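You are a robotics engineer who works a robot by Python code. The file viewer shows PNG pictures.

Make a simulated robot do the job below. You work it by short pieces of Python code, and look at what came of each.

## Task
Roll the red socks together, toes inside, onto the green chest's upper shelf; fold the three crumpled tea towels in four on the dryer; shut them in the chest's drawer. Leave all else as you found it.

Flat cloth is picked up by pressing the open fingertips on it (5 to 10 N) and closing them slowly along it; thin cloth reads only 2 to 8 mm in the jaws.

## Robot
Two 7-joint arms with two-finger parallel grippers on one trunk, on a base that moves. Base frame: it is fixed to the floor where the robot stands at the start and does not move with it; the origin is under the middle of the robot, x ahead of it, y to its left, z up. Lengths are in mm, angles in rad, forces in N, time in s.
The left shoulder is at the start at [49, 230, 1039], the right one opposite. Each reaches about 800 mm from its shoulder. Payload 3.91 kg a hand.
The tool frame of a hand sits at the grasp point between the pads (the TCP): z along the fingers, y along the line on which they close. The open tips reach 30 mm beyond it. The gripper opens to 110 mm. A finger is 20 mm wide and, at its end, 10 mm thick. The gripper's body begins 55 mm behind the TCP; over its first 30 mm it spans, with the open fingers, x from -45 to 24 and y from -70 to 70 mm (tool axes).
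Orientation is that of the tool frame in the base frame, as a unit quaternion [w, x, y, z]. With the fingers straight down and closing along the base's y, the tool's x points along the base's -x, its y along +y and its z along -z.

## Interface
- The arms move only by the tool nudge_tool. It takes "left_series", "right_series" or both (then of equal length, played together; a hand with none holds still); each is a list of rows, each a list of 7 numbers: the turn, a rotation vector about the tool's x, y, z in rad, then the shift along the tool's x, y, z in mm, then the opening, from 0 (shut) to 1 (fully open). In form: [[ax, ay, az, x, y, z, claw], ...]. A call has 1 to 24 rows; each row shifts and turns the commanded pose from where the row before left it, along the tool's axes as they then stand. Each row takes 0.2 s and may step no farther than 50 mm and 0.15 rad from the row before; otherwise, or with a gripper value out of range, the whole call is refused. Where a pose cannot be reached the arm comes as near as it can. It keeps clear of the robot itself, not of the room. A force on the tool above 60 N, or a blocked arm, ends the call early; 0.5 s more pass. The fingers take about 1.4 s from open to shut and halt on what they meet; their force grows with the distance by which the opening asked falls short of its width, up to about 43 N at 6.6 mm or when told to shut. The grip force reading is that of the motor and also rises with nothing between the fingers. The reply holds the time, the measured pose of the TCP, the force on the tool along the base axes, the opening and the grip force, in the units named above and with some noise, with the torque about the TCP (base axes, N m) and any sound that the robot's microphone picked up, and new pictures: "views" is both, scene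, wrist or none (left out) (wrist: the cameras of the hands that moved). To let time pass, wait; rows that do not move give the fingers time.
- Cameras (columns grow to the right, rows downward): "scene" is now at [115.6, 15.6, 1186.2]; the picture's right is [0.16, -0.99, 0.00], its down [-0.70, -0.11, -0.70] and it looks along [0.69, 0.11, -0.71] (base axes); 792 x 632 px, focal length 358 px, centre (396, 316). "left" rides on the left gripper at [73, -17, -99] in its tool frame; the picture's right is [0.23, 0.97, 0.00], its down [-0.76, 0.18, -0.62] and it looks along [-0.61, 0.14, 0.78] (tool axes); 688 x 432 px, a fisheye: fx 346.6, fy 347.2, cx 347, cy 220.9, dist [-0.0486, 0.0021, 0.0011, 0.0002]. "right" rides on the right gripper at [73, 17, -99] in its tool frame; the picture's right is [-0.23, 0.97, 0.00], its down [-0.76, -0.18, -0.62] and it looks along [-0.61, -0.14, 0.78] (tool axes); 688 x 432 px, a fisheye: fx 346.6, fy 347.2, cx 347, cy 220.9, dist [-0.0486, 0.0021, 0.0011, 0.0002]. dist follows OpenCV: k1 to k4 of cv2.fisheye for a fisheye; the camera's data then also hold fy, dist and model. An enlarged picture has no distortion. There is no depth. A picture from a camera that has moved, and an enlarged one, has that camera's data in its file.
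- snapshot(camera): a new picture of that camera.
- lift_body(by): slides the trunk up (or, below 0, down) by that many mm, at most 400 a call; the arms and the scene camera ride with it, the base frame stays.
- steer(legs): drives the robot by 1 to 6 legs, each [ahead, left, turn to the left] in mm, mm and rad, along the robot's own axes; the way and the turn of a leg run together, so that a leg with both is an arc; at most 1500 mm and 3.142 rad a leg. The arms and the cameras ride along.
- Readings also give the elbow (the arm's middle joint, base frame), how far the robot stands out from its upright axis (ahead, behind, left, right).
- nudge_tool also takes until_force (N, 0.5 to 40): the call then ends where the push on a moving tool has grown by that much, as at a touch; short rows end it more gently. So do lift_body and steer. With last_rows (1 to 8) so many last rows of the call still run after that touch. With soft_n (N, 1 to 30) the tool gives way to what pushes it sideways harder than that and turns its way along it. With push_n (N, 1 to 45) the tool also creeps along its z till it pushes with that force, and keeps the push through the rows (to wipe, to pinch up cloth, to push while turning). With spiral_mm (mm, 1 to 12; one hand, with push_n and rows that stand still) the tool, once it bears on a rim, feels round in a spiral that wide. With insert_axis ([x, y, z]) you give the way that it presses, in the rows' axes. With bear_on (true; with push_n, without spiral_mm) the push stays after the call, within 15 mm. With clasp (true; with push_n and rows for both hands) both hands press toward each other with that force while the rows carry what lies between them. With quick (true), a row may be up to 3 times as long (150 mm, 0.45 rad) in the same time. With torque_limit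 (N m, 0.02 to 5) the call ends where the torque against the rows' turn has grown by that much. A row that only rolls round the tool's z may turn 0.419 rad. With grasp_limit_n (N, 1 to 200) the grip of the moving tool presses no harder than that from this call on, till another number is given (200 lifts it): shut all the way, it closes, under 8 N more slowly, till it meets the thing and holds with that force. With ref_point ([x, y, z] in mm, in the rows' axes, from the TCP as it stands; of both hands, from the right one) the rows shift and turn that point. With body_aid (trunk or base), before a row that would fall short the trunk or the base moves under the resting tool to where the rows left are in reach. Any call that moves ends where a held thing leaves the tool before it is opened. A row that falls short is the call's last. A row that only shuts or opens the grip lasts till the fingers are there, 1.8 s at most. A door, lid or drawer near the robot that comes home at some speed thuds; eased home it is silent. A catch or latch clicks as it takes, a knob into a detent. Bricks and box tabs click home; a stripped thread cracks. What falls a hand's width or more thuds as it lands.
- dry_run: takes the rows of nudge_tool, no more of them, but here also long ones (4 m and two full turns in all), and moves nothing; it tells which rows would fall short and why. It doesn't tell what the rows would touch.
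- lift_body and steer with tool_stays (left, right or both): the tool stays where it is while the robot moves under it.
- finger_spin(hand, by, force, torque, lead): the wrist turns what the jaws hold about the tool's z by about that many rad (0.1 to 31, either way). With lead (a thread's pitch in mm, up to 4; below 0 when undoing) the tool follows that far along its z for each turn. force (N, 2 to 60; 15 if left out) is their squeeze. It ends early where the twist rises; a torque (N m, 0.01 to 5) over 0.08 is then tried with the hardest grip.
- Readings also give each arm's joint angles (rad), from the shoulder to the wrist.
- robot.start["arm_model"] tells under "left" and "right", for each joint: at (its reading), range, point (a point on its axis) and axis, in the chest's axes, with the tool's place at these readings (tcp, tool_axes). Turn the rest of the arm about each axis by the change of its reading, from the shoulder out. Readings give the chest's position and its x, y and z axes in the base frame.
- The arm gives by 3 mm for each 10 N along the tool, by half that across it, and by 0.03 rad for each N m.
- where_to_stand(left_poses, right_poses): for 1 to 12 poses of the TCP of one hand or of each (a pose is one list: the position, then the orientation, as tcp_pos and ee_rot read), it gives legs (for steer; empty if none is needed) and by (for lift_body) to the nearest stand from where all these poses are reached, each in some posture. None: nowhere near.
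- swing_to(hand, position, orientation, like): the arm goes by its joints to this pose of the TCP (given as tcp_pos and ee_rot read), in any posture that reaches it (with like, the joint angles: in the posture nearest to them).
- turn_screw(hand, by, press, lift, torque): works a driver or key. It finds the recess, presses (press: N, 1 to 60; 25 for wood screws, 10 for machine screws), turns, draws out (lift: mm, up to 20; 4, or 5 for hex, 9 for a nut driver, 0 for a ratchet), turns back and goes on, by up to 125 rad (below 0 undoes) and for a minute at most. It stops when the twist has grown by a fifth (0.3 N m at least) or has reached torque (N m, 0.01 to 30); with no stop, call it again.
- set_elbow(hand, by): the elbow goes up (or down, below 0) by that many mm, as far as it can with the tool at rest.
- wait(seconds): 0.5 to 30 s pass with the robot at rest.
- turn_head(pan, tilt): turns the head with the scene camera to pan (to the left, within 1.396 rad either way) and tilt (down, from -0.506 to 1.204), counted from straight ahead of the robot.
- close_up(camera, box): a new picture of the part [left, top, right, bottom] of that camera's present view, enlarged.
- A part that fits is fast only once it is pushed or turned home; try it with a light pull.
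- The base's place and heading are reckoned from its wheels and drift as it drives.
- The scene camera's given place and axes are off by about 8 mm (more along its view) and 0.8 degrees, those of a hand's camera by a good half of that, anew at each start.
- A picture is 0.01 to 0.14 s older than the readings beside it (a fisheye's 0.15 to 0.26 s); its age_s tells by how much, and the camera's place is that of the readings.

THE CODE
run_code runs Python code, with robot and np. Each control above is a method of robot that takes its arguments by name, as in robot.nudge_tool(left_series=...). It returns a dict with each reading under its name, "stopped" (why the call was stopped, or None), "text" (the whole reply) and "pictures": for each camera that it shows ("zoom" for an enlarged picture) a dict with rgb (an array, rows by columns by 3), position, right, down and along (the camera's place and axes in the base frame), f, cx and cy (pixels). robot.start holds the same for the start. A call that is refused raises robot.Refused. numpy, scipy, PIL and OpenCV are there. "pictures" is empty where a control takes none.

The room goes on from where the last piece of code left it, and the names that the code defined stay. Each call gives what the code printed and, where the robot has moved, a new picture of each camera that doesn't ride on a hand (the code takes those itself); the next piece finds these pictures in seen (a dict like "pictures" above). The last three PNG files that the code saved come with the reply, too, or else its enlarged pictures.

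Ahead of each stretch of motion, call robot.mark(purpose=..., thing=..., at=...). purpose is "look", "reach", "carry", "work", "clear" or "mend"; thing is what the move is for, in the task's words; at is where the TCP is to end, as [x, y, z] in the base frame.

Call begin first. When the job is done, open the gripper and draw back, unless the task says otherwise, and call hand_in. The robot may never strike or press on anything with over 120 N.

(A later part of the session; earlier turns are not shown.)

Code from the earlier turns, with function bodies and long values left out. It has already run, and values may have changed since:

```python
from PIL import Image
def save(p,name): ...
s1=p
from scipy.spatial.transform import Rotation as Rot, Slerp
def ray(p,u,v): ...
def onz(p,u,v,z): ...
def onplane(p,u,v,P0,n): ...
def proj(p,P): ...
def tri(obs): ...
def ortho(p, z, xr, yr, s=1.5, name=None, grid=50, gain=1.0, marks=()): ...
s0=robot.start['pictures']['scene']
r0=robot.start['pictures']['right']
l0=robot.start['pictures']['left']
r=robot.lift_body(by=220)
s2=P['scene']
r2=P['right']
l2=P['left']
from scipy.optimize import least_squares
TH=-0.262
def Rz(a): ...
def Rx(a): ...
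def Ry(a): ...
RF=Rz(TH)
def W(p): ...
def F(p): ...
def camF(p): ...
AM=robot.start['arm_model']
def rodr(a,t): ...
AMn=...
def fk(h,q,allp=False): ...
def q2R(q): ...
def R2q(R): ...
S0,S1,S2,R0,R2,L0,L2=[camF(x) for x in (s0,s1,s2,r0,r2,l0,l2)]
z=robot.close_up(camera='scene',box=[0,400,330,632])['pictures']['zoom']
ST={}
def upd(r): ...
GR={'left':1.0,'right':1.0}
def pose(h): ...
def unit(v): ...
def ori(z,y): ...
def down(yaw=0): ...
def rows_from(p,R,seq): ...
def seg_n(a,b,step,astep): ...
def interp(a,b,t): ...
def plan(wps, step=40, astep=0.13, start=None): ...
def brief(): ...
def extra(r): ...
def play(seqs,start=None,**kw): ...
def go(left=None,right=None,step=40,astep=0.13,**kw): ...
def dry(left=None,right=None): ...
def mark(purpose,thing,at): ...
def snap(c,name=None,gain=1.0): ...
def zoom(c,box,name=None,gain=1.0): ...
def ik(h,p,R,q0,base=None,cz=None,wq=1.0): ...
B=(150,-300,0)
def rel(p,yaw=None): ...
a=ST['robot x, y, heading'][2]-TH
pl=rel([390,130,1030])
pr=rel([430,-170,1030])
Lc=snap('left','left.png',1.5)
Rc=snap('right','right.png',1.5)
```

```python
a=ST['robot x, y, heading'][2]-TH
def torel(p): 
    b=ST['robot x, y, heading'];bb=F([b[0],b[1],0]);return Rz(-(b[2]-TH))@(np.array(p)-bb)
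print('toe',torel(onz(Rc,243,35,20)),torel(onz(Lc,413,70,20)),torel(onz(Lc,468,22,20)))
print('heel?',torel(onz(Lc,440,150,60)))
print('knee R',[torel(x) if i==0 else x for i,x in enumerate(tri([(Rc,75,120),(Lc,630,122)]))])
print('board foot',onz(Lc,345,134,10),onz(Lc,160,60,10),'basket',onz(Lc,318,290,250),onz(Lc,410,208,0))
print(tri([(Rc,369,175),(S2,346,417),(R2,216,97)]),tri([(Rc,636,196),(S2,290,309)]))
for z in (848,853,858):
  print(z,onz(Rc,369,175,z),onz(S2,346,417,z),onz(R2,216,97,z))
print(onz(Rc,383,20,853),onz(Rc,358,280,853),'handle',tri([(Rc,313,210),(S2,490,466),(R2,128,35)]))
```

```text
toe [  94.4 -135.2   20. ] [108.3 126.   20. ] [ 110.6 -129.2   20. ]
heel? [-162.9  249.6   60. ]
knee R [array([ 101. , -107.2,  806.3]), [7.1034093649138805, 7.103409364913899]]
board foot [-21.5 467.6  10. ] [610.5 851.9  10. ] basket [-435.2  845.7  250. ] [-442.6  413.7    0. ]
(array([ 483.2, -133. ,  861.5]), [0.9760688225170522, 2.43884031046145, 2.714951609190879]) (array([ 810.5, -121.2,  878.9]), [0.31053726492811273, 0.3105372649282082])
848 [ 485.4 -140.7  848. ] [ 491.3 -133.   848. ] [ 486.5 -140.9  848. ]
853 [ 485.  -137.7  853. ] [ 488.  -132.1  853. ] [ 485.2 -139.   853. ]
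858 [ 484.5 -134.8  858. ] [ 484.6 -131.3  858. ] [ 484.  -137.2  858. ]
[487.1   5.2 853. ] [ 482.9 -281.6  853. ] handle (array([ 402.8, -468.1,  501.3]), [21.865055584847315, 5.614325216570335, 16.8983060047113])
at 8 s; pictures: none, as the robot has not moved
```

```python
def basepose():
    b=ST['robot x, y, heading'];bb=F([b[0],b[1],0]);return np.array([bb[0],bb[1],b[2]-TH])
def leg_to(X,Y,a,frm=None):
    b=basepose() if frm is None else frm
    d=Rz(-b[2])@np.array([X-b[0],Y-b[1],0]);t=a-b[2]
    d=Rz(-t/2)@d/np.sinc(t/2/np.pi)
    return [float(d[0]),float(d[1]),float(t)]
mark('reach','red socks',[615,-470,1030])
l=leg_to(185,-300,0);print(l)
r=upd(robot.steer(legs=[l]));extra(r);brief()
r=upd(robot.turn_head(pan=0.0,tilt=0.95))
Sc=snap('scene');Lc=snap('left','left.png',1.3);Rc=snap('right','right.png',1.3)
ortho(Sc,855,(430,1100),(-600,100),s=1.5,name='o.png',grid=50,gain=1.4);
```

```text
[141.6324975059652, -322.96827101707555, -0.27]
  > stops so far: 1
  > stopped in leg 1: the robot was blocked (no touch is felt); the commanded pose is now the measured one
left p [ 528.7  -68.4 1030.1] z [-0.0, 0.01, -1.0] y [-0.83, -0.55, -0.0] F [-0.1 -0.3 -0.1] gap 60.0 gf 0.1 q [1.78, 0.66, -1.94, 2.03, -1.53, 1.29, 0.28]
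right p [ 587.8 -366.2 1030.8] z [-0.0, 0.0, -1.0] y [1.0, 0.06, -0.0] F [-0.1 -0.2  0.1] gap 60.6 gf 0.1 q [1.41, 0.77, -1.5, 1.89, -1.69, 1.57, -0.46]
t 16.8 base [ 148.6 -220.1] 0.05 chest z 1259.6 stopped stopped in leg 1: the robot was blocked (no touch is felt); the commanded pose is now the measured one
at 18 s; pictures: scene, left.png, right.png, o.png
```

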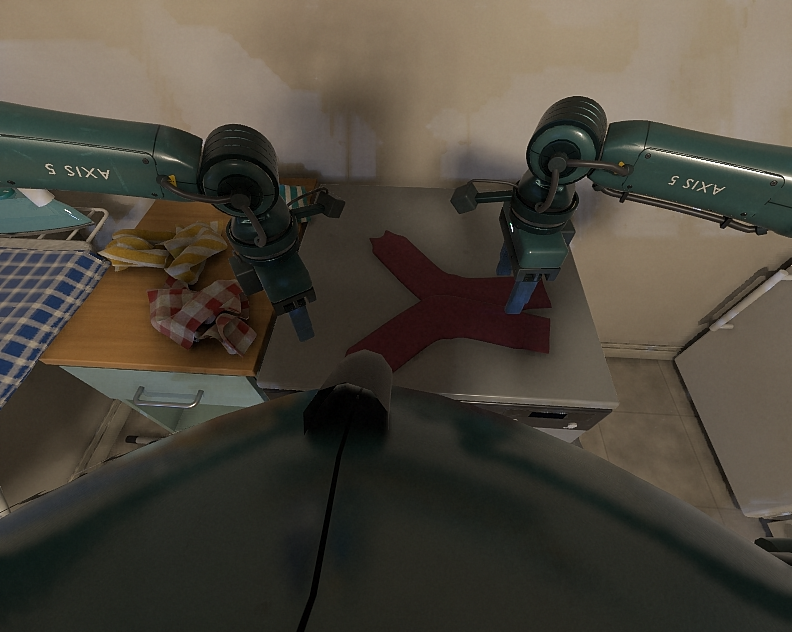

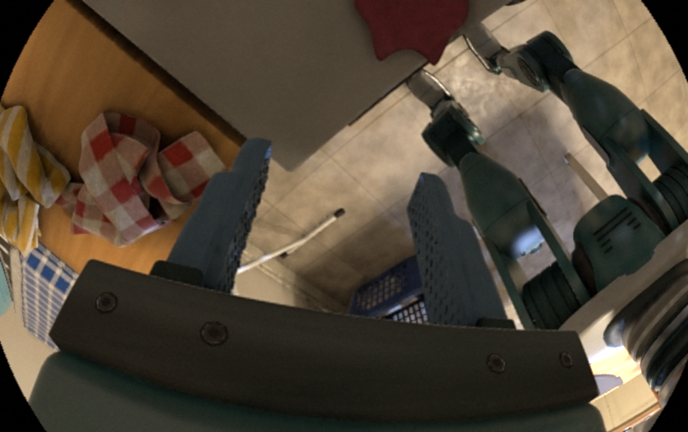

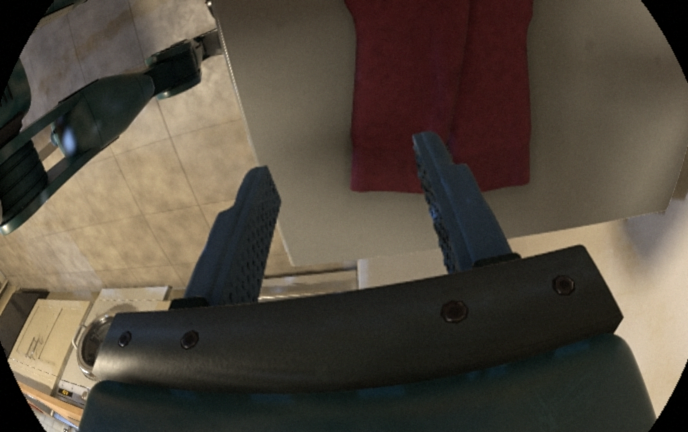

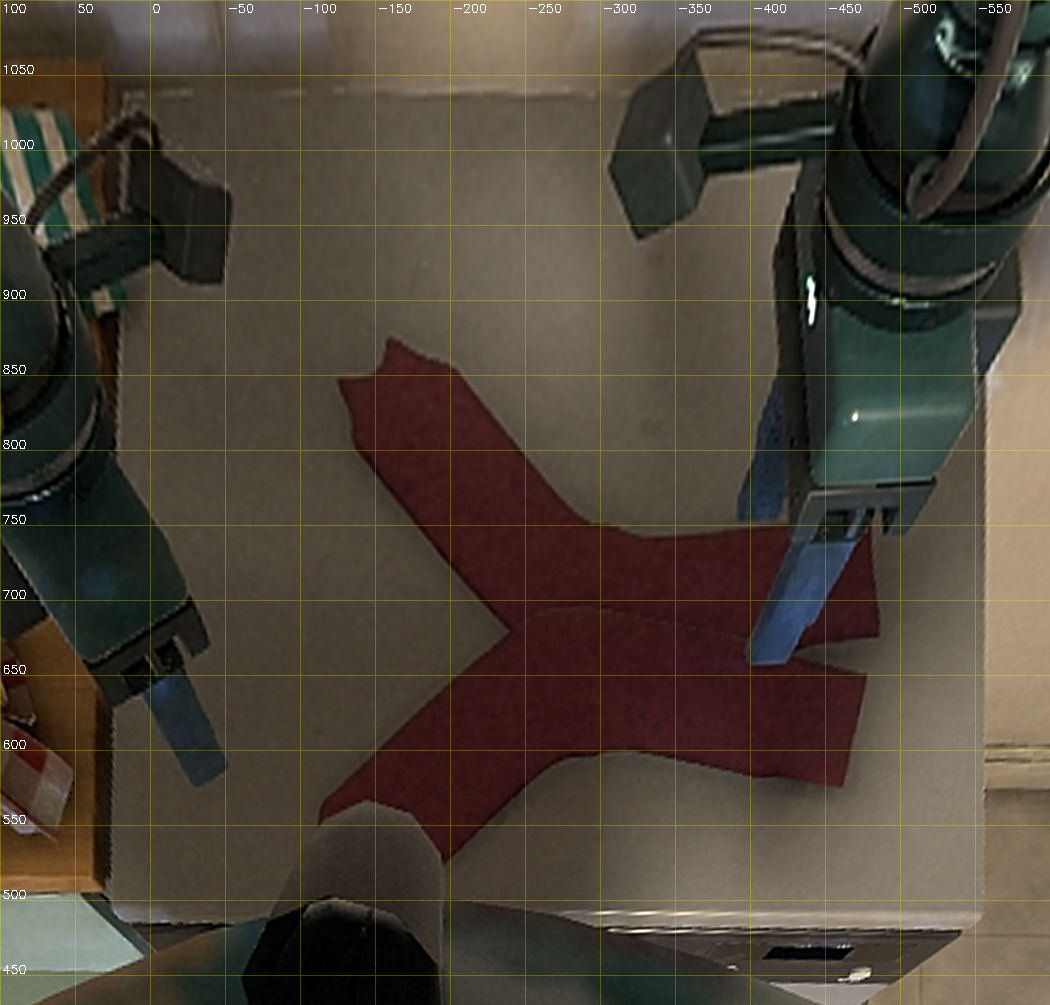

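```python
print(ST['stands out'])
Z=zoom('scene',[330,205,570,396],'z.png',1.8)
Z2=zoom('scene',[95,190,305,358],'z2.png',1.5)
ortho(Rc,855,(470,850),(-600,-250),s=2.5,name='o.png',grid=50,gain=1.6);
```

```text
[490.0, 300.0, 470.0, 490.0]
at 18 s; pictures: z.png, z2.png, o.png
```

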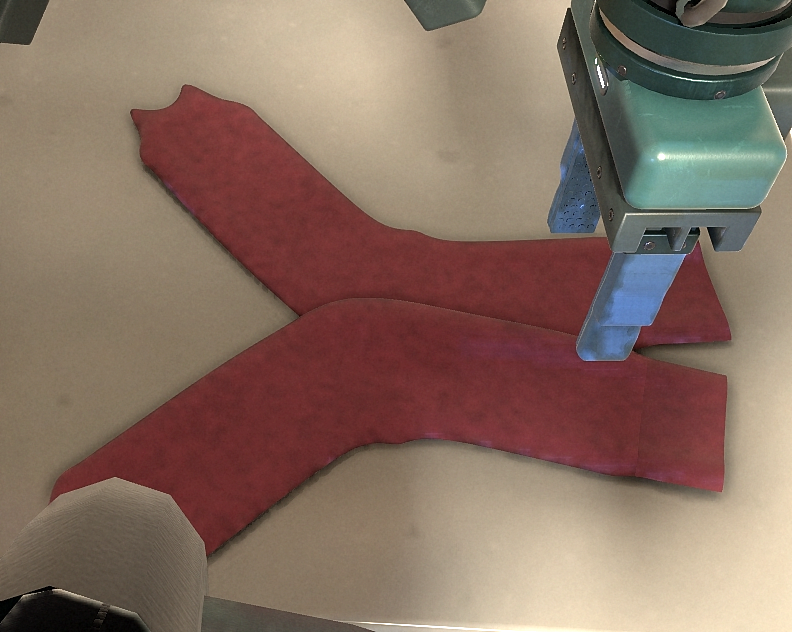

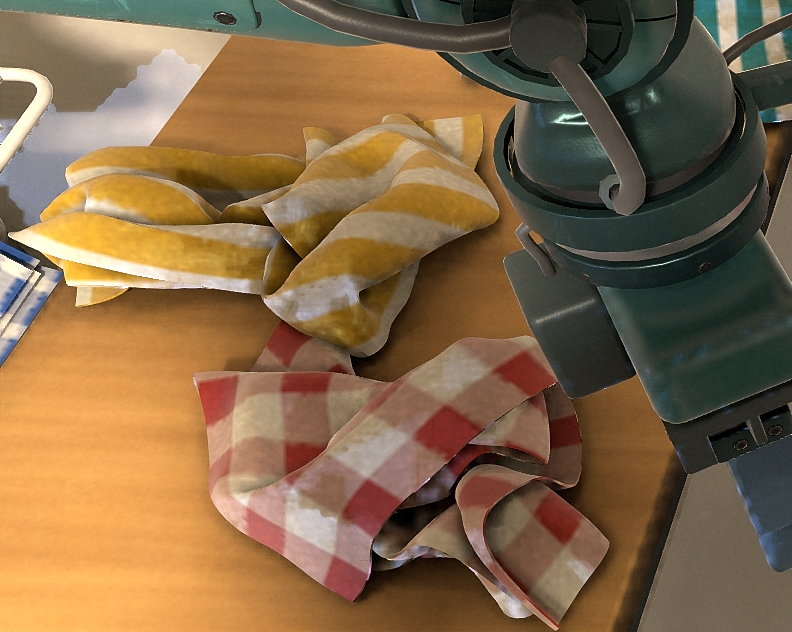

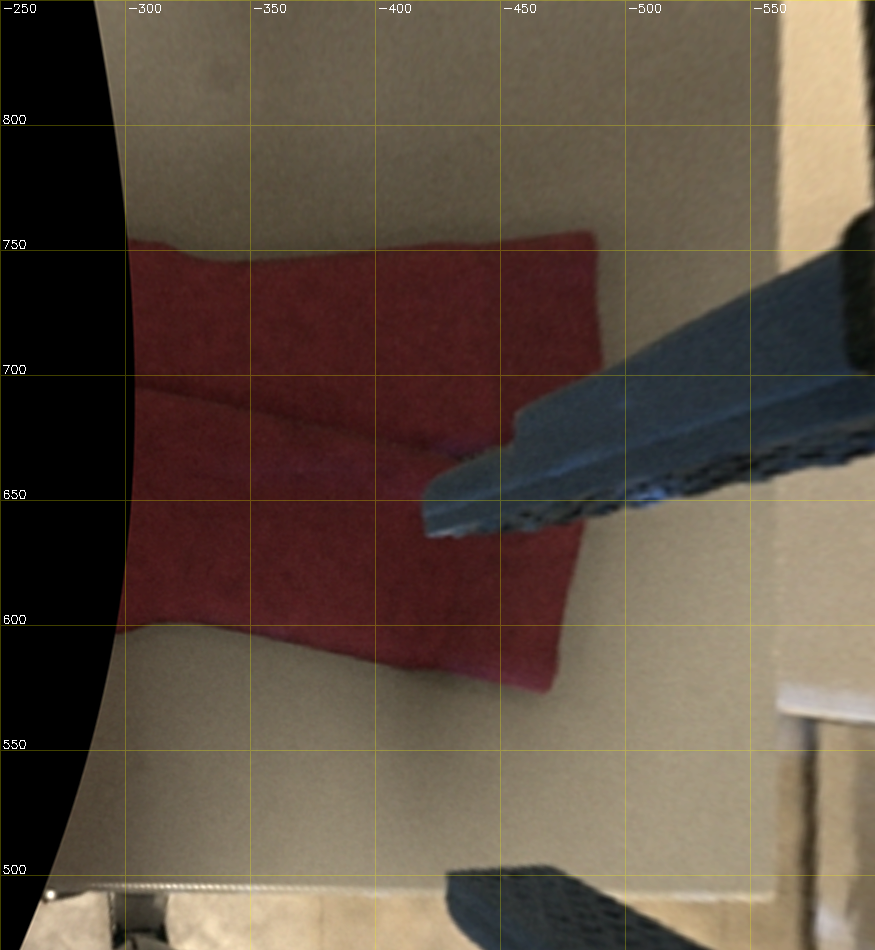

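```python
ax=unit([0.16,0.987,0]);c=np.array([612,-476.5,0])+48*ax
Rp=down(np.radians(-9))
mark('reach','front red sock, cuff',[c[0],c[1],884])
go(right=[([c[0],c[1],940],Rp,0.64),([c[0],c[1],897],Rp,0.64)],step=30,astep=0.14)
r=go(right=[([c[0],c[1],875],Rp,0.64)],step=3,until_force=3)
brief()
Rc=snap('right','right.png',1.6)
```

```text
> right joints allow a turn about the tool's z of: [5.585, -0.873]
  > stops so far: 1
  > right joints allow a turn about the tool's z of: [5.585, -0.873]
  > stops so far: 1
  > stopped in row 8 (right hand): the force on the tool changed by as much as was asked; the commanded pose now lies on the row's line, as far along as the tool got
STOPPED stopped in row 8 (right hand): the force on the tool changed by as much as was asked; the commanded pose now lies on the row's line, as far along as the tool got
left p [ 528.4  -68.3 1030.1] z [-0.0, 0.01, -1.0] y [-0.83, -0.55, -0.0] F [-0.3 -0.2 -0.3] gap 60.0 gf 0.1 q [1.78, 0.66, -1.94, 2.03, -1.53, 1.29, 0.28]
right p [ 619.9 -429.6  881.8] z [0.0, -0.0, -1.0] y [0.16, 0.99, -0.0] F [-0.  -0.3  1.4] gap 69.6 gf 0.1 q [1.2, 0.79, -1.65, 1.61, -1.86, 1.24, -2.06]
t 23.2 base [ 148.6 -220.1] 0.05 chest z 1259.6 stopped stopped in row 8 (right hand): the force on the tool changed by as much as was asked; the commanded pose now lies on the row's line, as far along as the tool got
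at 23 s; pictures: scene, right.png
```

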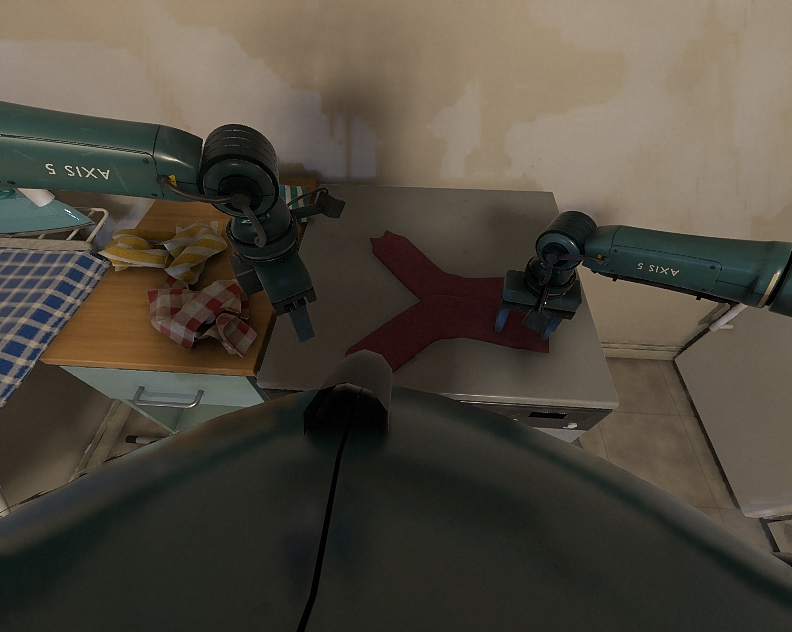

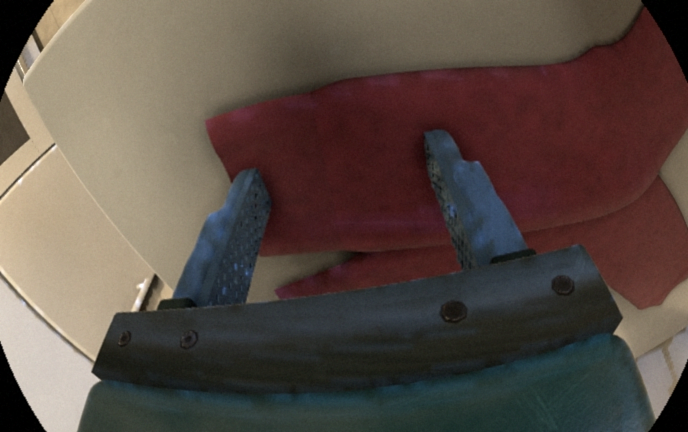

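```python
def hold_rows(h,gs): return [[0,0,0,0,0,0,float(g)] for g in gs]
def pinch(hands,n=10,push=7,**kw):
    if isinstance(hands,str): hands=[hands]
    a={h+'_series':hold_rows(h,list(np.linspace(GR[h],0,n+1)[1:])+[0,0]) for h in hands}
    r=upd(robot.nudge_tool(**a,push_n=push,**kw));extra(r)
    for h in hands: GR[h]=0.0
    return r
pinch('right');brief()
Rc=snap('right','right.png',1.6)
Z=zoom('scene',[420,215,620,375],'z.png',1.8)
```

```text
> right joints allow a turn about the tool's z of: [5.236, -0.873]
  > stops so far: 1
left p [ 528.3  -68.2 1030.3] z [-0.0, 0.01, -1.0] y [-0.83, -0.55, -0.0] F [-0.  -0.3 -0.3] gap 60.0 gf 0.0 q [1.78, 0.66, -1.94, 2.03, -1.53, 1.29, 0.28]
right p [ 620.1 -429.2  881.1] z [0.0, -0.0, -1.0] y [0.16, 0.99, -0.0] F [ 0.1 -0.8  9. ] gap 6.1 gf 4.4 q [1.2, 0.79, -1.65, 1.61, -1.86, 1.24, -2.05]
t 32.2 base [ 148.6 -220.1] 0.05 chest z 1259.7 stopped None
at 32 s; pictures: scene, right.png, z.png
```

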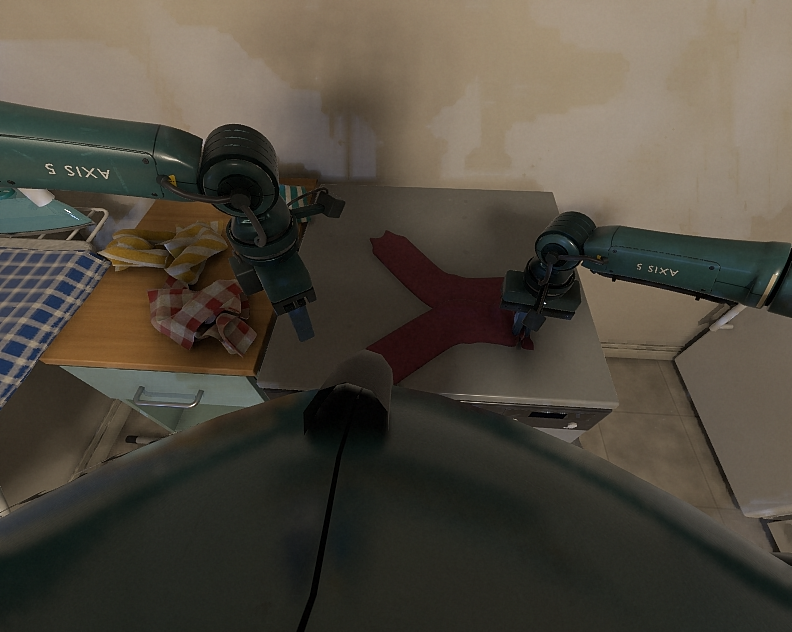

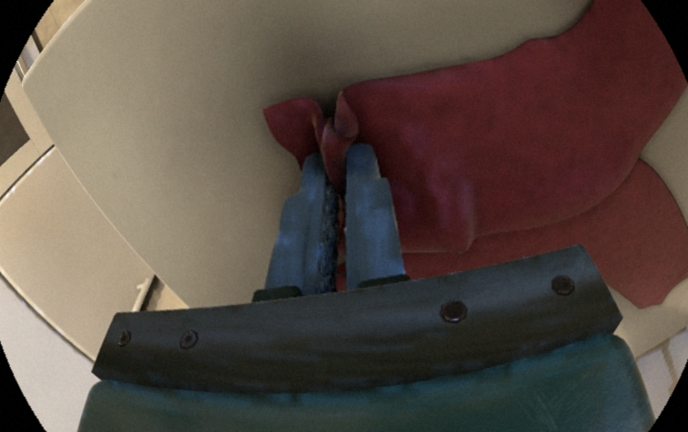

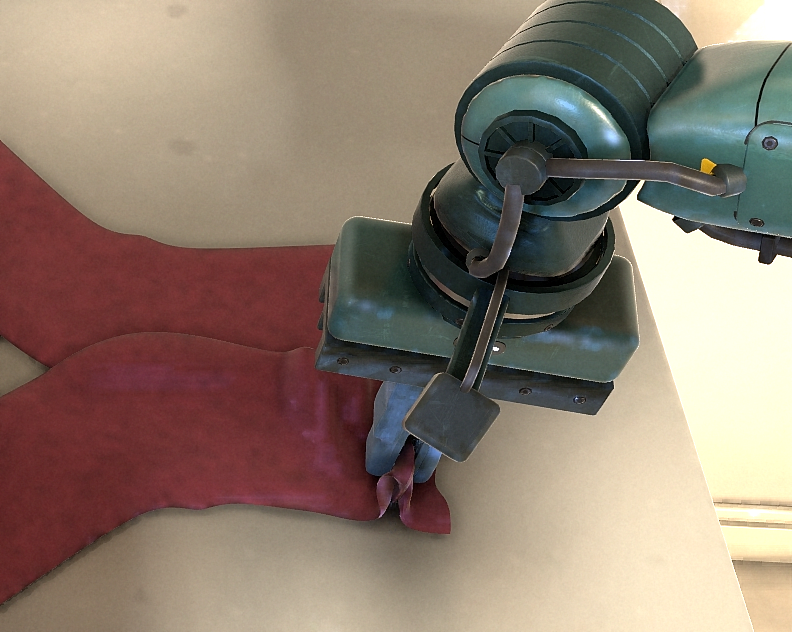

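```python
mark('carry','front red sock',[630,-230,1290])
go(right=[([620,-420,930],None,0),([622,-330,1080],down(np.radians(-30)),0),([626,-260,1230],down(np.radians(-100)),0),([630,-230,1290],down(np.radians(-175)),0)],step=30,astep=0.13)
brief()
Rc=snap('right','right.png',1.6);Lc=snap('left','left.png',1.3)
```

```text
> right joints allow a turn about the tool's z of: [3.665, -2.443]
  > stops so far: 1
  > right joints allow a turn about the tool's z of: [2.094, -4.014]
  > stops so far: 1
left p [ 528.7  -68.4 1030.1] z [-0.0, 0.01, -1.0] y [-0.83, -0.55, -0.0] F [ 0.   0.  -0.1] gap 60.0 gf 0.0 q [1.78, 0.66, -1.94, 2.03, -1.53, 1.29, 0.28]
right p [ 629.  -230.2 1287.1] z [-0.0, -0.0, -1.0] y [0.09, -1.0, 0.0] F [ 0.1 -0.5  0.1] gap 4.1 gf 43.5 q [2.03, 0.22, -1.56, 1.23, -1.18, 1.82, 1.03]
t 39.1 base [ 148.6 -220.1] 0.05 chest z 1259.6 stopped None
at 40 s; pictures: scene, right.png, left.png
```

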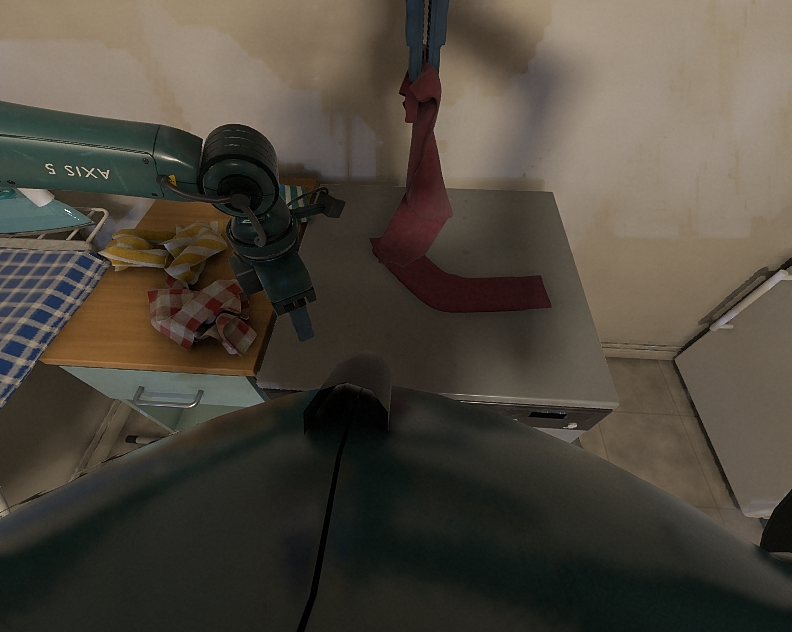

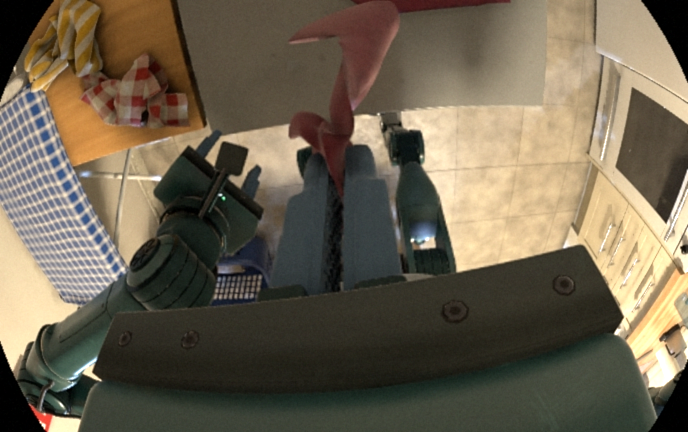

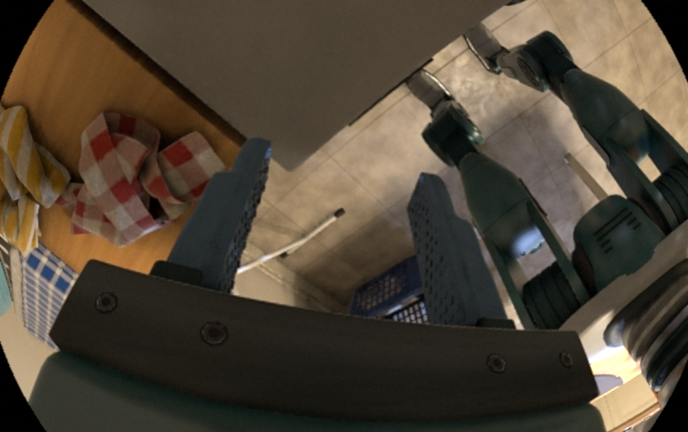

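```python
Z=zoom('scene',[290,50,570,290],'z.png',1.8)
Rz_=zoom('right',[240,0,440,200],'z2.png',1.6)
Rc=snap('right');Sc=snap('scene')
print(tri([(Rc,289,42),(Sc,378,262)]),tri([(Rc,399,14),(Sc,452,215)]))
ortho(Sc,853,(480,950),(-560,-50),s=2,name='o.png',grid=50,gain=1.6);
```

```text
(array([ 653.3, -166.1,  980.5]), [0.07455652025677235, 0.07455652025676417]) (array([ 676.6, -279.4, 1059.4]), [5.221359199705431, 5.2213591997055415])
at 40 s; pictures: z.png, z2.png, o.png
```

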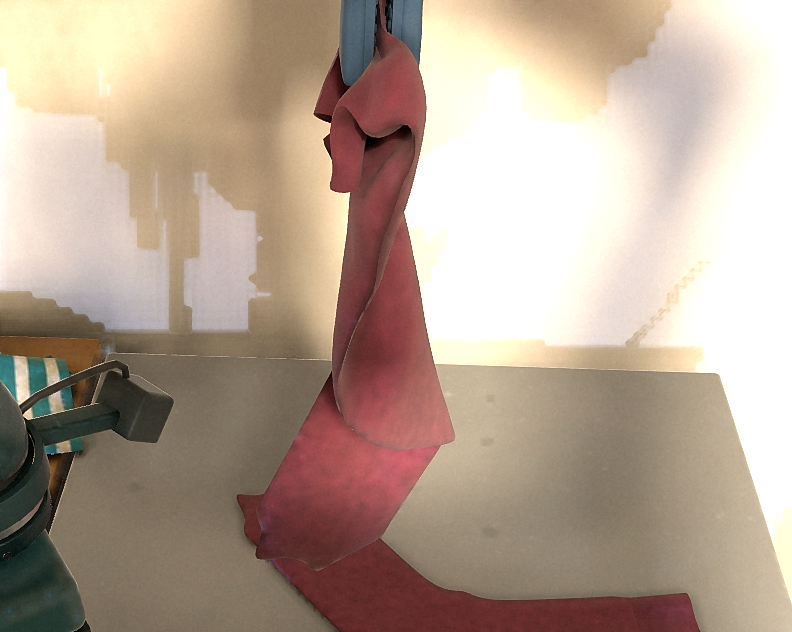

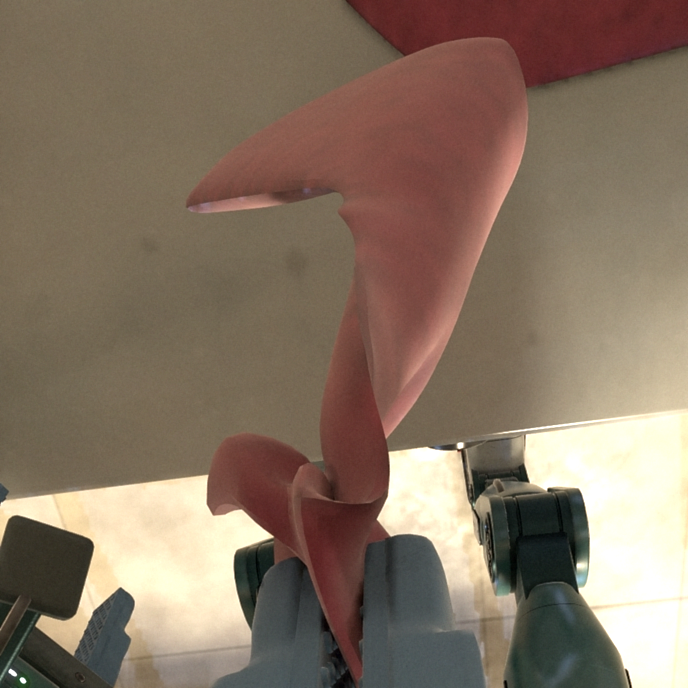

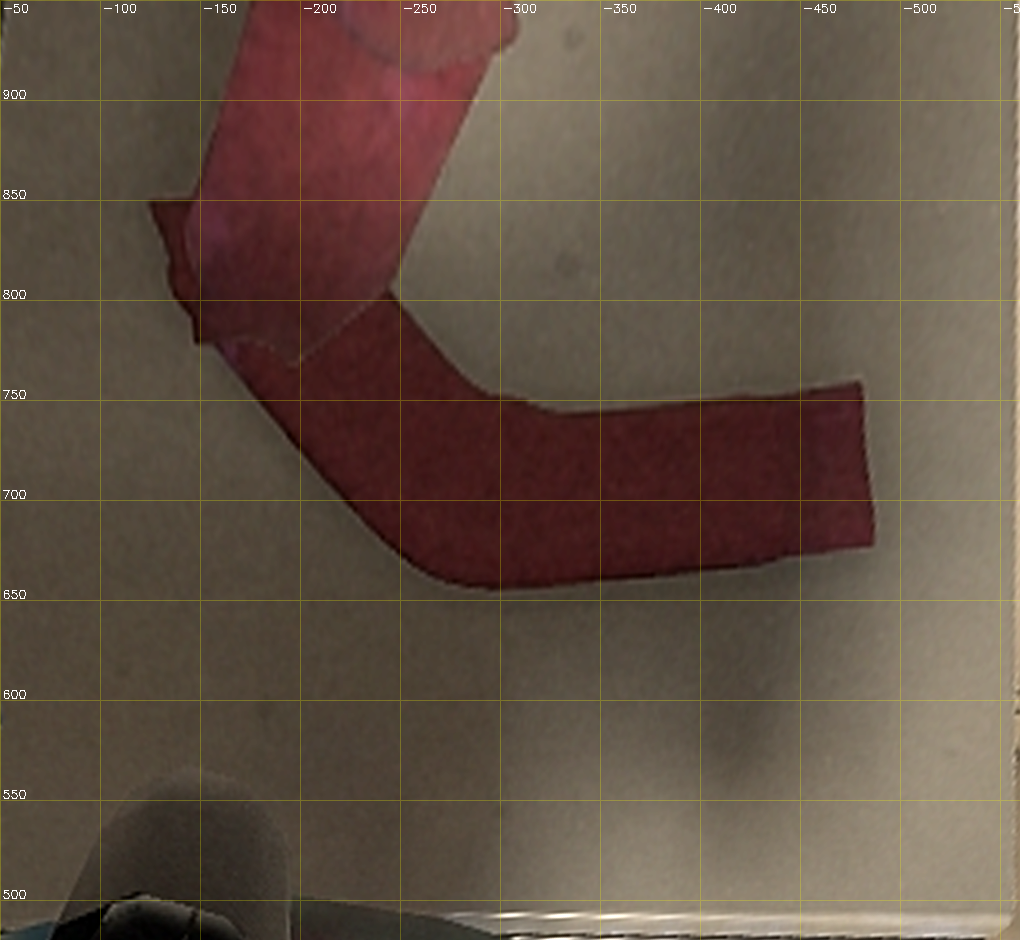

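```python
D=np.radians
def lean(yaw,t=0,rx=0): return down(D(yaw))@Ry(D(t))@Rx(D(rx))
mark('carry','front red sock',[617,-92,1215])
L=[([560,60,1040],lean(127,15),0.6),([600,170,1040],lean(132,30),0.64)]
R_=[([626,-190,1265],lean(-230),0),([617,-92,1215],lean(-280),0)]
dry(left=L,right=R_)
go(left=L,right=R_,step=30,astep=0.12);brief()
Rc=snap('right','right.png',1.4);Sc=snap('scene')
Z=zoom('scene',[220,110,500,350],'z.png',1.8)
```

```text
every row is in reach
  > left joints allow a turn about the tool's z of: [2.269, -3.665]
  > right joints allow a turn about the tool's z of: [0.175, -5.934]
  > stops so far: 1
left p [ 600.   169.9 1040.8] z [0.33, -0.37, -0.87] y [-0.74, -0.67, -0.0] F [ 0.1 -0.4  0.3] gap 69.0 gf 0.1 q [1.69, 1.36, -1.87, 1.73, -1.26, 0.94, -0.65]
right p [ 617.1  -91.8 1215.1] z [0.0, 0.0, -1.0] y [-0.99, 0.17, -0.0] F [ 0.   0.  -0.1] gap 4.1 gf 42.8 q [2.03, -0.19, -1.81, 0.95, -1.02, 1.59, 2.88]
t 43.9 base [ 148.6 -220.1] 0.05 chest z 1259.3 stopped None
at 44 s; pictures: scene, right.png, z.png
```

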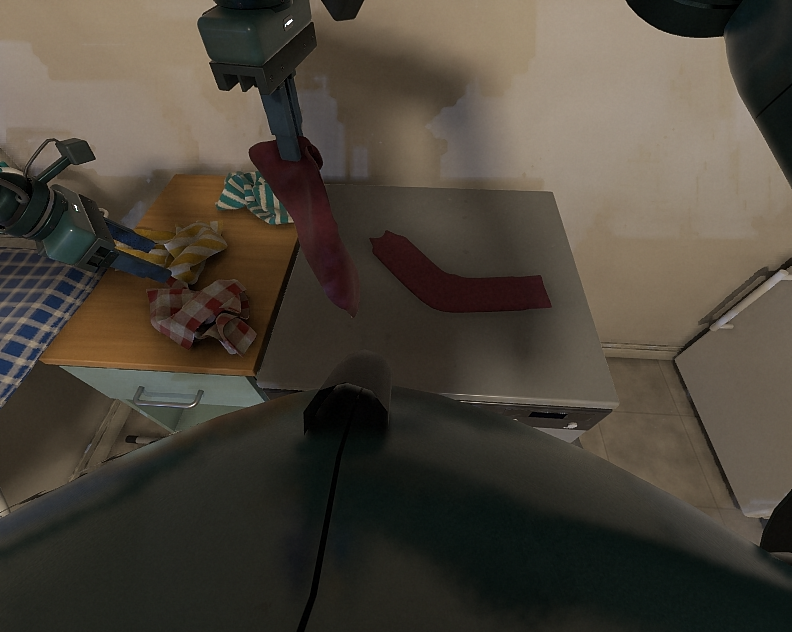

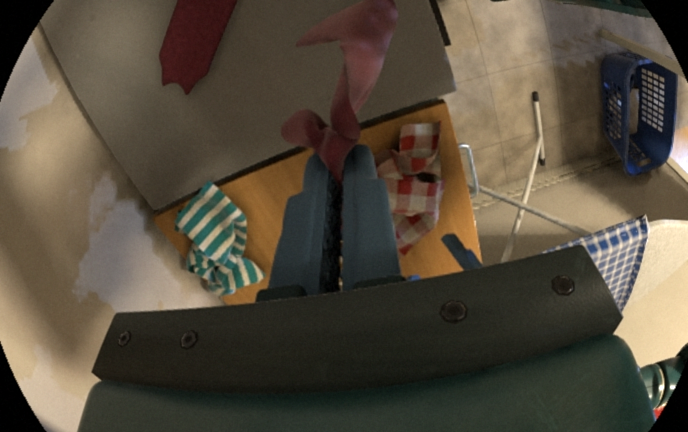

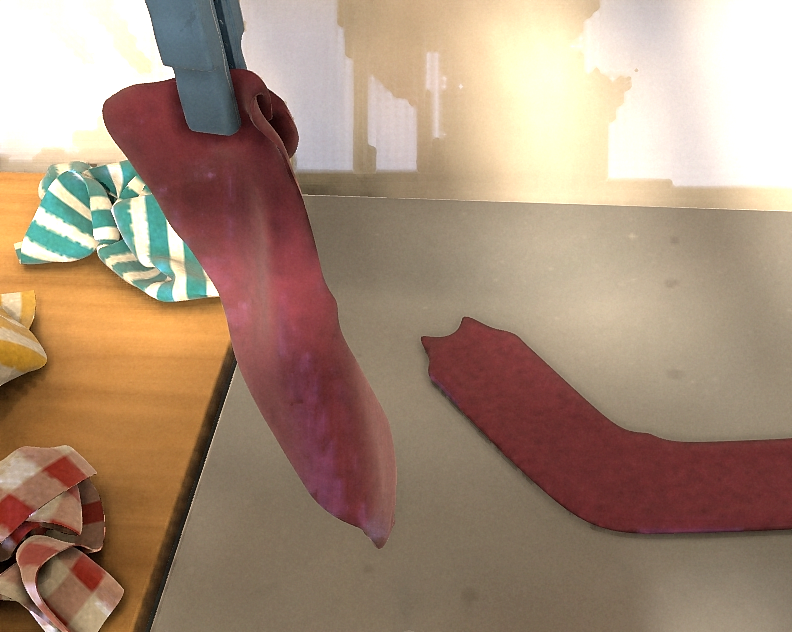

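```python
print(onplane(Z,380,547,[0,-135,0],[0,1,0]),tri([(Z,380,547),(Rc,297,45)]),tri([(Z,380,547),(Rc,320,42)]))
mark('carry','front red sock',[575,-425,895])
R_=[([604,-130,1175],lean(-276),0),([582,-190,1115],lean(-255),0),([556,-275,1030],lean(-205),0)]
go(right=R_,step=18,astep=0.12);brief()
Rc=snap('right','right.png',1.4);Sc=snap('scene')
Z=zoom('scene',[290,180,570,420],'z.png',1.8)
```

```text
[ 566.7 -135.   946.7] (array([ 693.3, -106.3,  766.7]), [4.227474927640929, 4.227474927640983]) (array([ 652.1, -109.4,  824.4]), [3.2874350650662127, 3.2874350650662736])
  > right joints allow a turn about the tool's z of: [1.396, -4.887]
  > stops so far: 1
left p [ 599.8  169.8 1040.6] z [0.33, -0.37, -0.87] y [-0.74, -0.67, -0.0] F [0.2 0.1 0.2] gap 69.0 gf 0.1 q [1.69, 1.36, -1.87, 1.73, -1.27, 0.94, -0.65]
right p [ 554.8 -274.8 1029.7] z [0.0, 0.0, -1.0] y [-0.43, -0.9, -0.0] F [ 0.3 -0.   0.3] gap 4.1 gf 42.8 q [1.81, 0.46, -1.97, 1.89, -1.46, 1.22, 1.87]
t 48.2 base [ 148.6 -220.1] 0.05 chest z 1259.3 stopped None
at 49 s; pictures: scene, right.png, z.png
```

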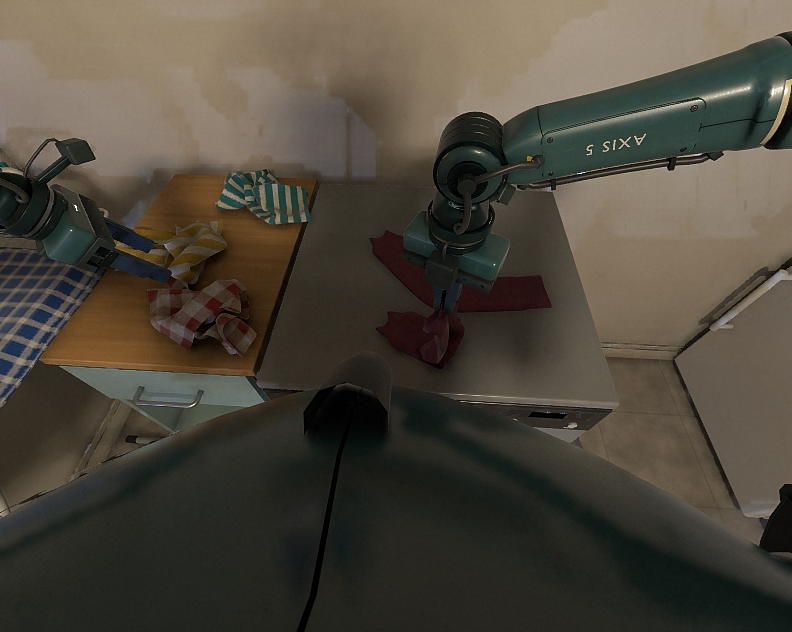

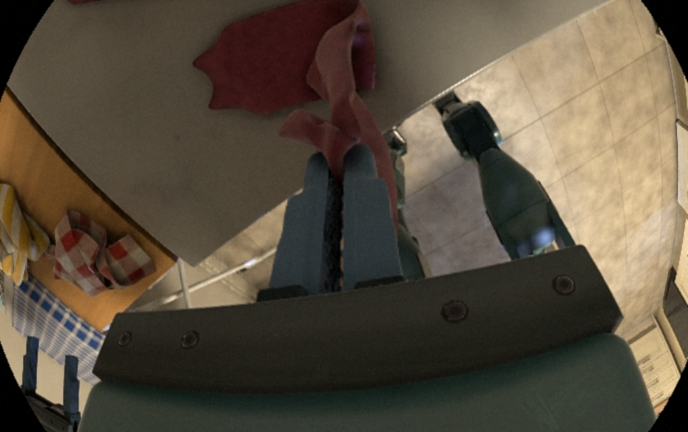

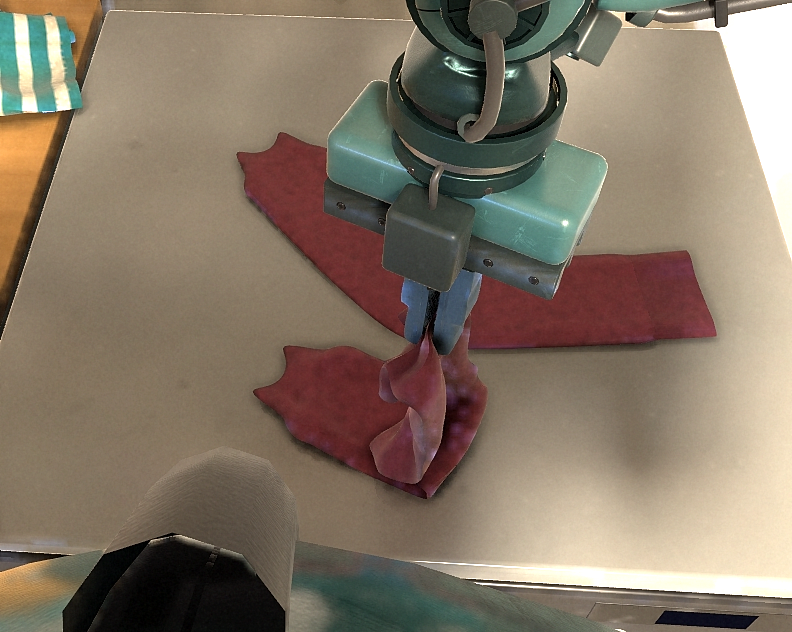

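```python
print(onz(Z,255,393,853),onz(Z,286,347,853),onz(Z,428,497,853))
R_=[([562,-340,985],lean(-180),0),([580,-410,925],lean(-166),0),([592,-460,893],lean(-163),0)]
go(right=R_,step=15,astep=0.12)
mark('clear','front red sock',[620,-460,1000])
go(right=[([593,-464,893],None,0.2),([594,-468,896],None,0.4)],step=15)
go(right=[([600,-470,940],None,0.55),([640,-470,1010],None,0.64)],step=25);brief()
Rc=snap('right','right.png',1.4);Sc=snap('scene')
Z=zoom('scene',[330,200,610,424],'z.png',1.8)
ortho(Z,853,(480,950),(-570,-50),s=2,name='o.png',grid=50,gain=1.6);
```

```text
[ 609.1 -161.8  853. ] [ 649.4 -180.4  853. ] [ 536.  -278.7  853. ]
  > right joints allow a turn about the tool's z of: [2.269, -3.665]
  > stops so far: 1
  > right joints allow a turn about the tool's z of: [2.269, -3.665]
  > stops so far: 1
  > right joints allow a turn about the tool's z of: [2.443, -3.491]
  > stops so far: 1
left p [ 599.9  169.9 1040.6] z [0.33, -0.37, -0.87] y [-0.74, -0.67, -0.0] F [0.1 0.  0.4] gap 69.0 gf 0.1 q [1.7, 1.36, -1.89, 1.73, -1.26, 0.95, -0.65]
right p [ 640.7 -468.9 1010.3] z [0.0, -0.0, -1.0] y [0.29, -0.96, 0.0] F [0.1 0.  0. ] gap 70.8 gf 0.0 q [1.77, 0.88, -2.03, 1.69, -1.48, 1.26, 0.52]
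t 55.3 base [ 148.6 -220.1] 0.05 chest z 1256.8 stopped None
at 55 s; pictures: scene, right.png, z.png, o.png
```

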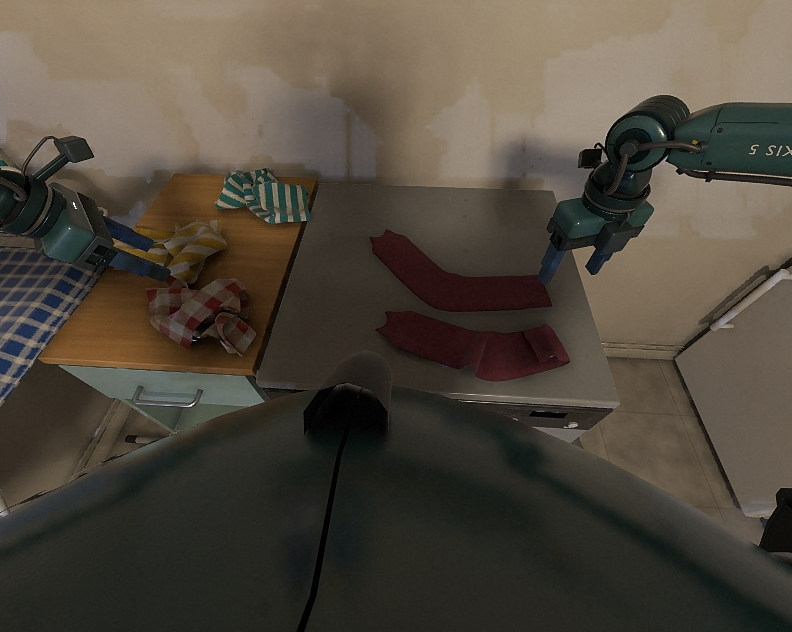

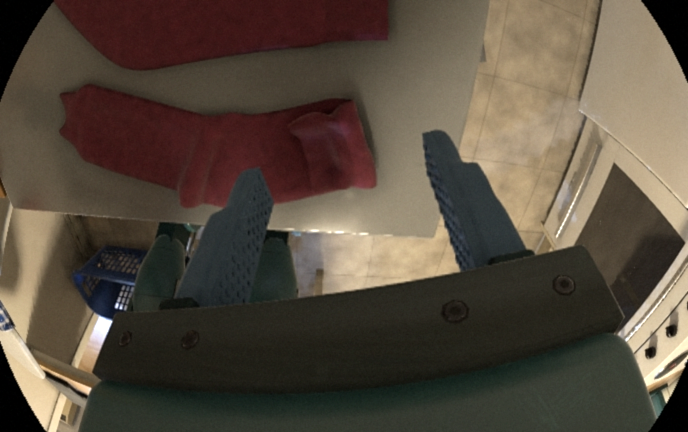

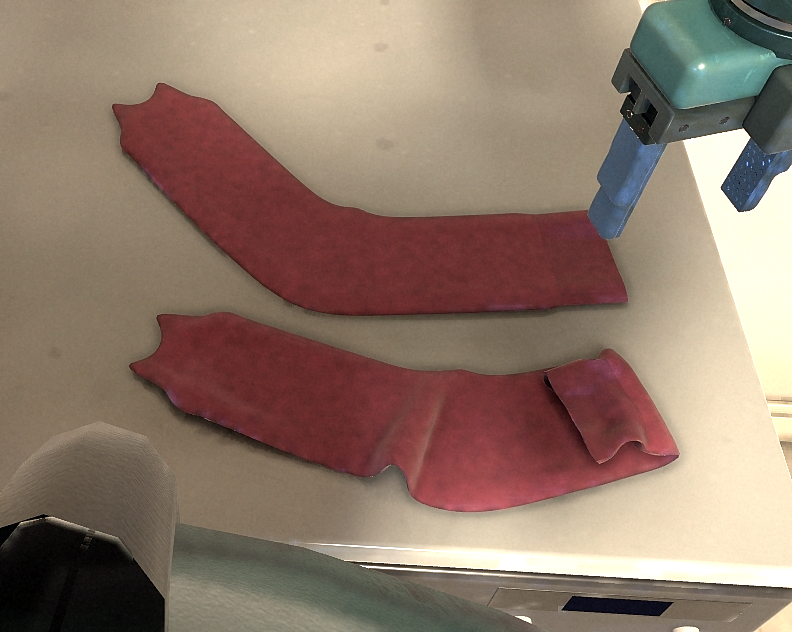

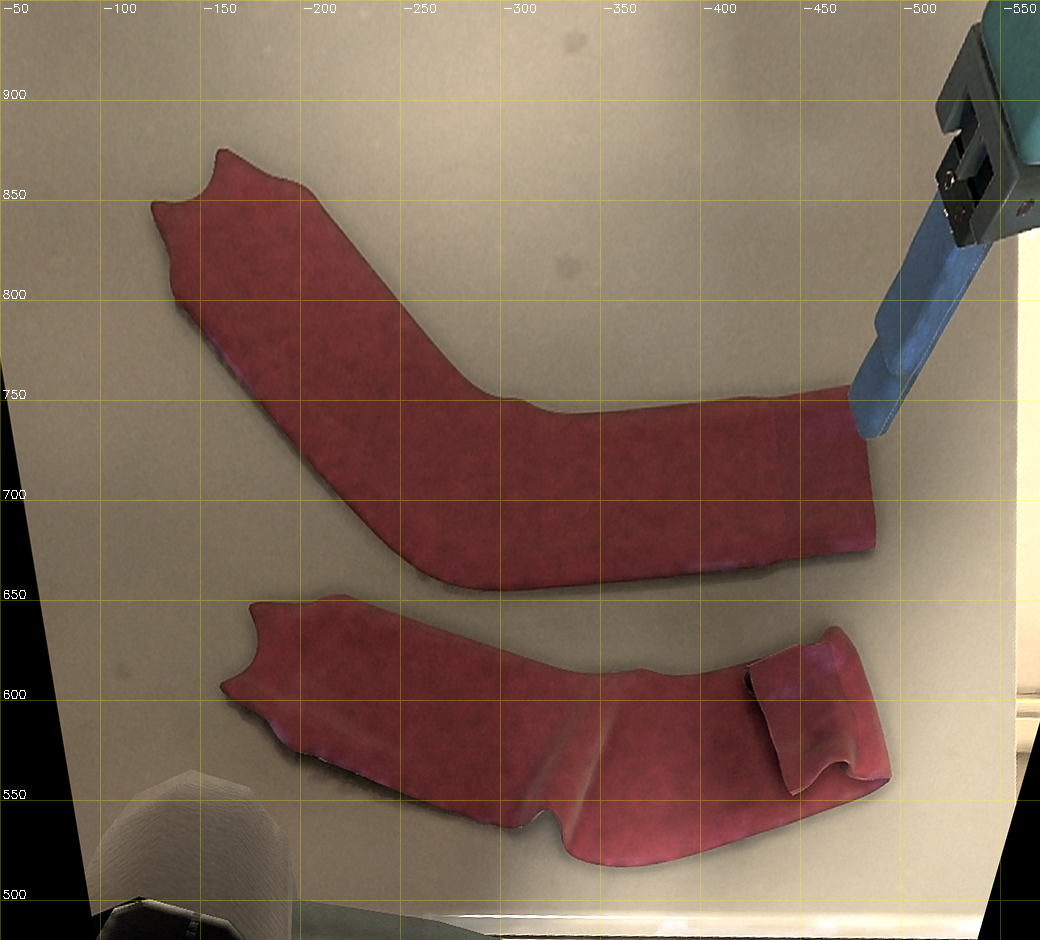

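```python
ZT=852.0
def tcp_at(xy,R,z=None,dz=0):
    # TCP such that the lowest fingertip edge (between the jaws) is at xy, height z+dz
    z=ZT if z is None else z
    s=-np.sign(R[2,0]) if abs(R[2,0])>0.08 else 0
    return np.array([xy[0],xy[1],z+dz])-R@np.array([9*s,0,30])
mark('reach','back red sock, toe and cuff',[713,-443,884])
upd(robot.lift_body(by=-70))
RL=lean(130,42);RR=lean(-175)
cl=np.array([862,-143])-54*np.array([0.766,0.643]);cr=np.array([717,-486])+41*np.array([-0.09,0.996])
L=[([700,0,985],RL,0.5),(tcp_at(cl,RL,dz=45),RL,0.5),(tcp_at(cl,RL,dz=14),RL,0.5)]
R_=[([690,-455,940],RR,0.5),(tcp_at(cr,RR,dz=35),RR,0.5),(tcp_at(cr,RR,dz=8),RR,0.5)]
print(dry(left=L,right=R_)['text']=='every row is in reach')
go(left=L,right=R_,step=28);brief()
Rc=snap('right','right.png',1.4);Lc=snap('left','left.png',1.6)
```

```text
every row is in reach
True
  > left joints allow a turn about the tool's z of: [2.443, -4.014]
  > right joints allow a turn about the tool's z of: [2.443, -3.491]
  > stops so far: 1
left p [ 813.1 -166.9  893.9] z [0.43, -0.51, -0.74] y [-0.77, -0.64, -0.0] F [-0.   0.4  0.3] gap 55.1 gf 0.0 q [1.36, 0.21, -1.74, 0.83, -1.23, 0.59, -0.52]
right p [ 713.1 -445.1  888.5] z [-0.0, -0.0, -1.0] y [0.09, -1.0, 0.0] F [ 0.2 -0.  -0.1] gap 54.8 gf 0.1 q [1.59, 0.62, -1.99, 1.25, -1.42, 1.19, 0.56]
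t 60.8 base [ 148.6 -220.1] 0.05 chest z 1190.5 stopped None
at 61 s; pictures: scene, right.png, left.png
```

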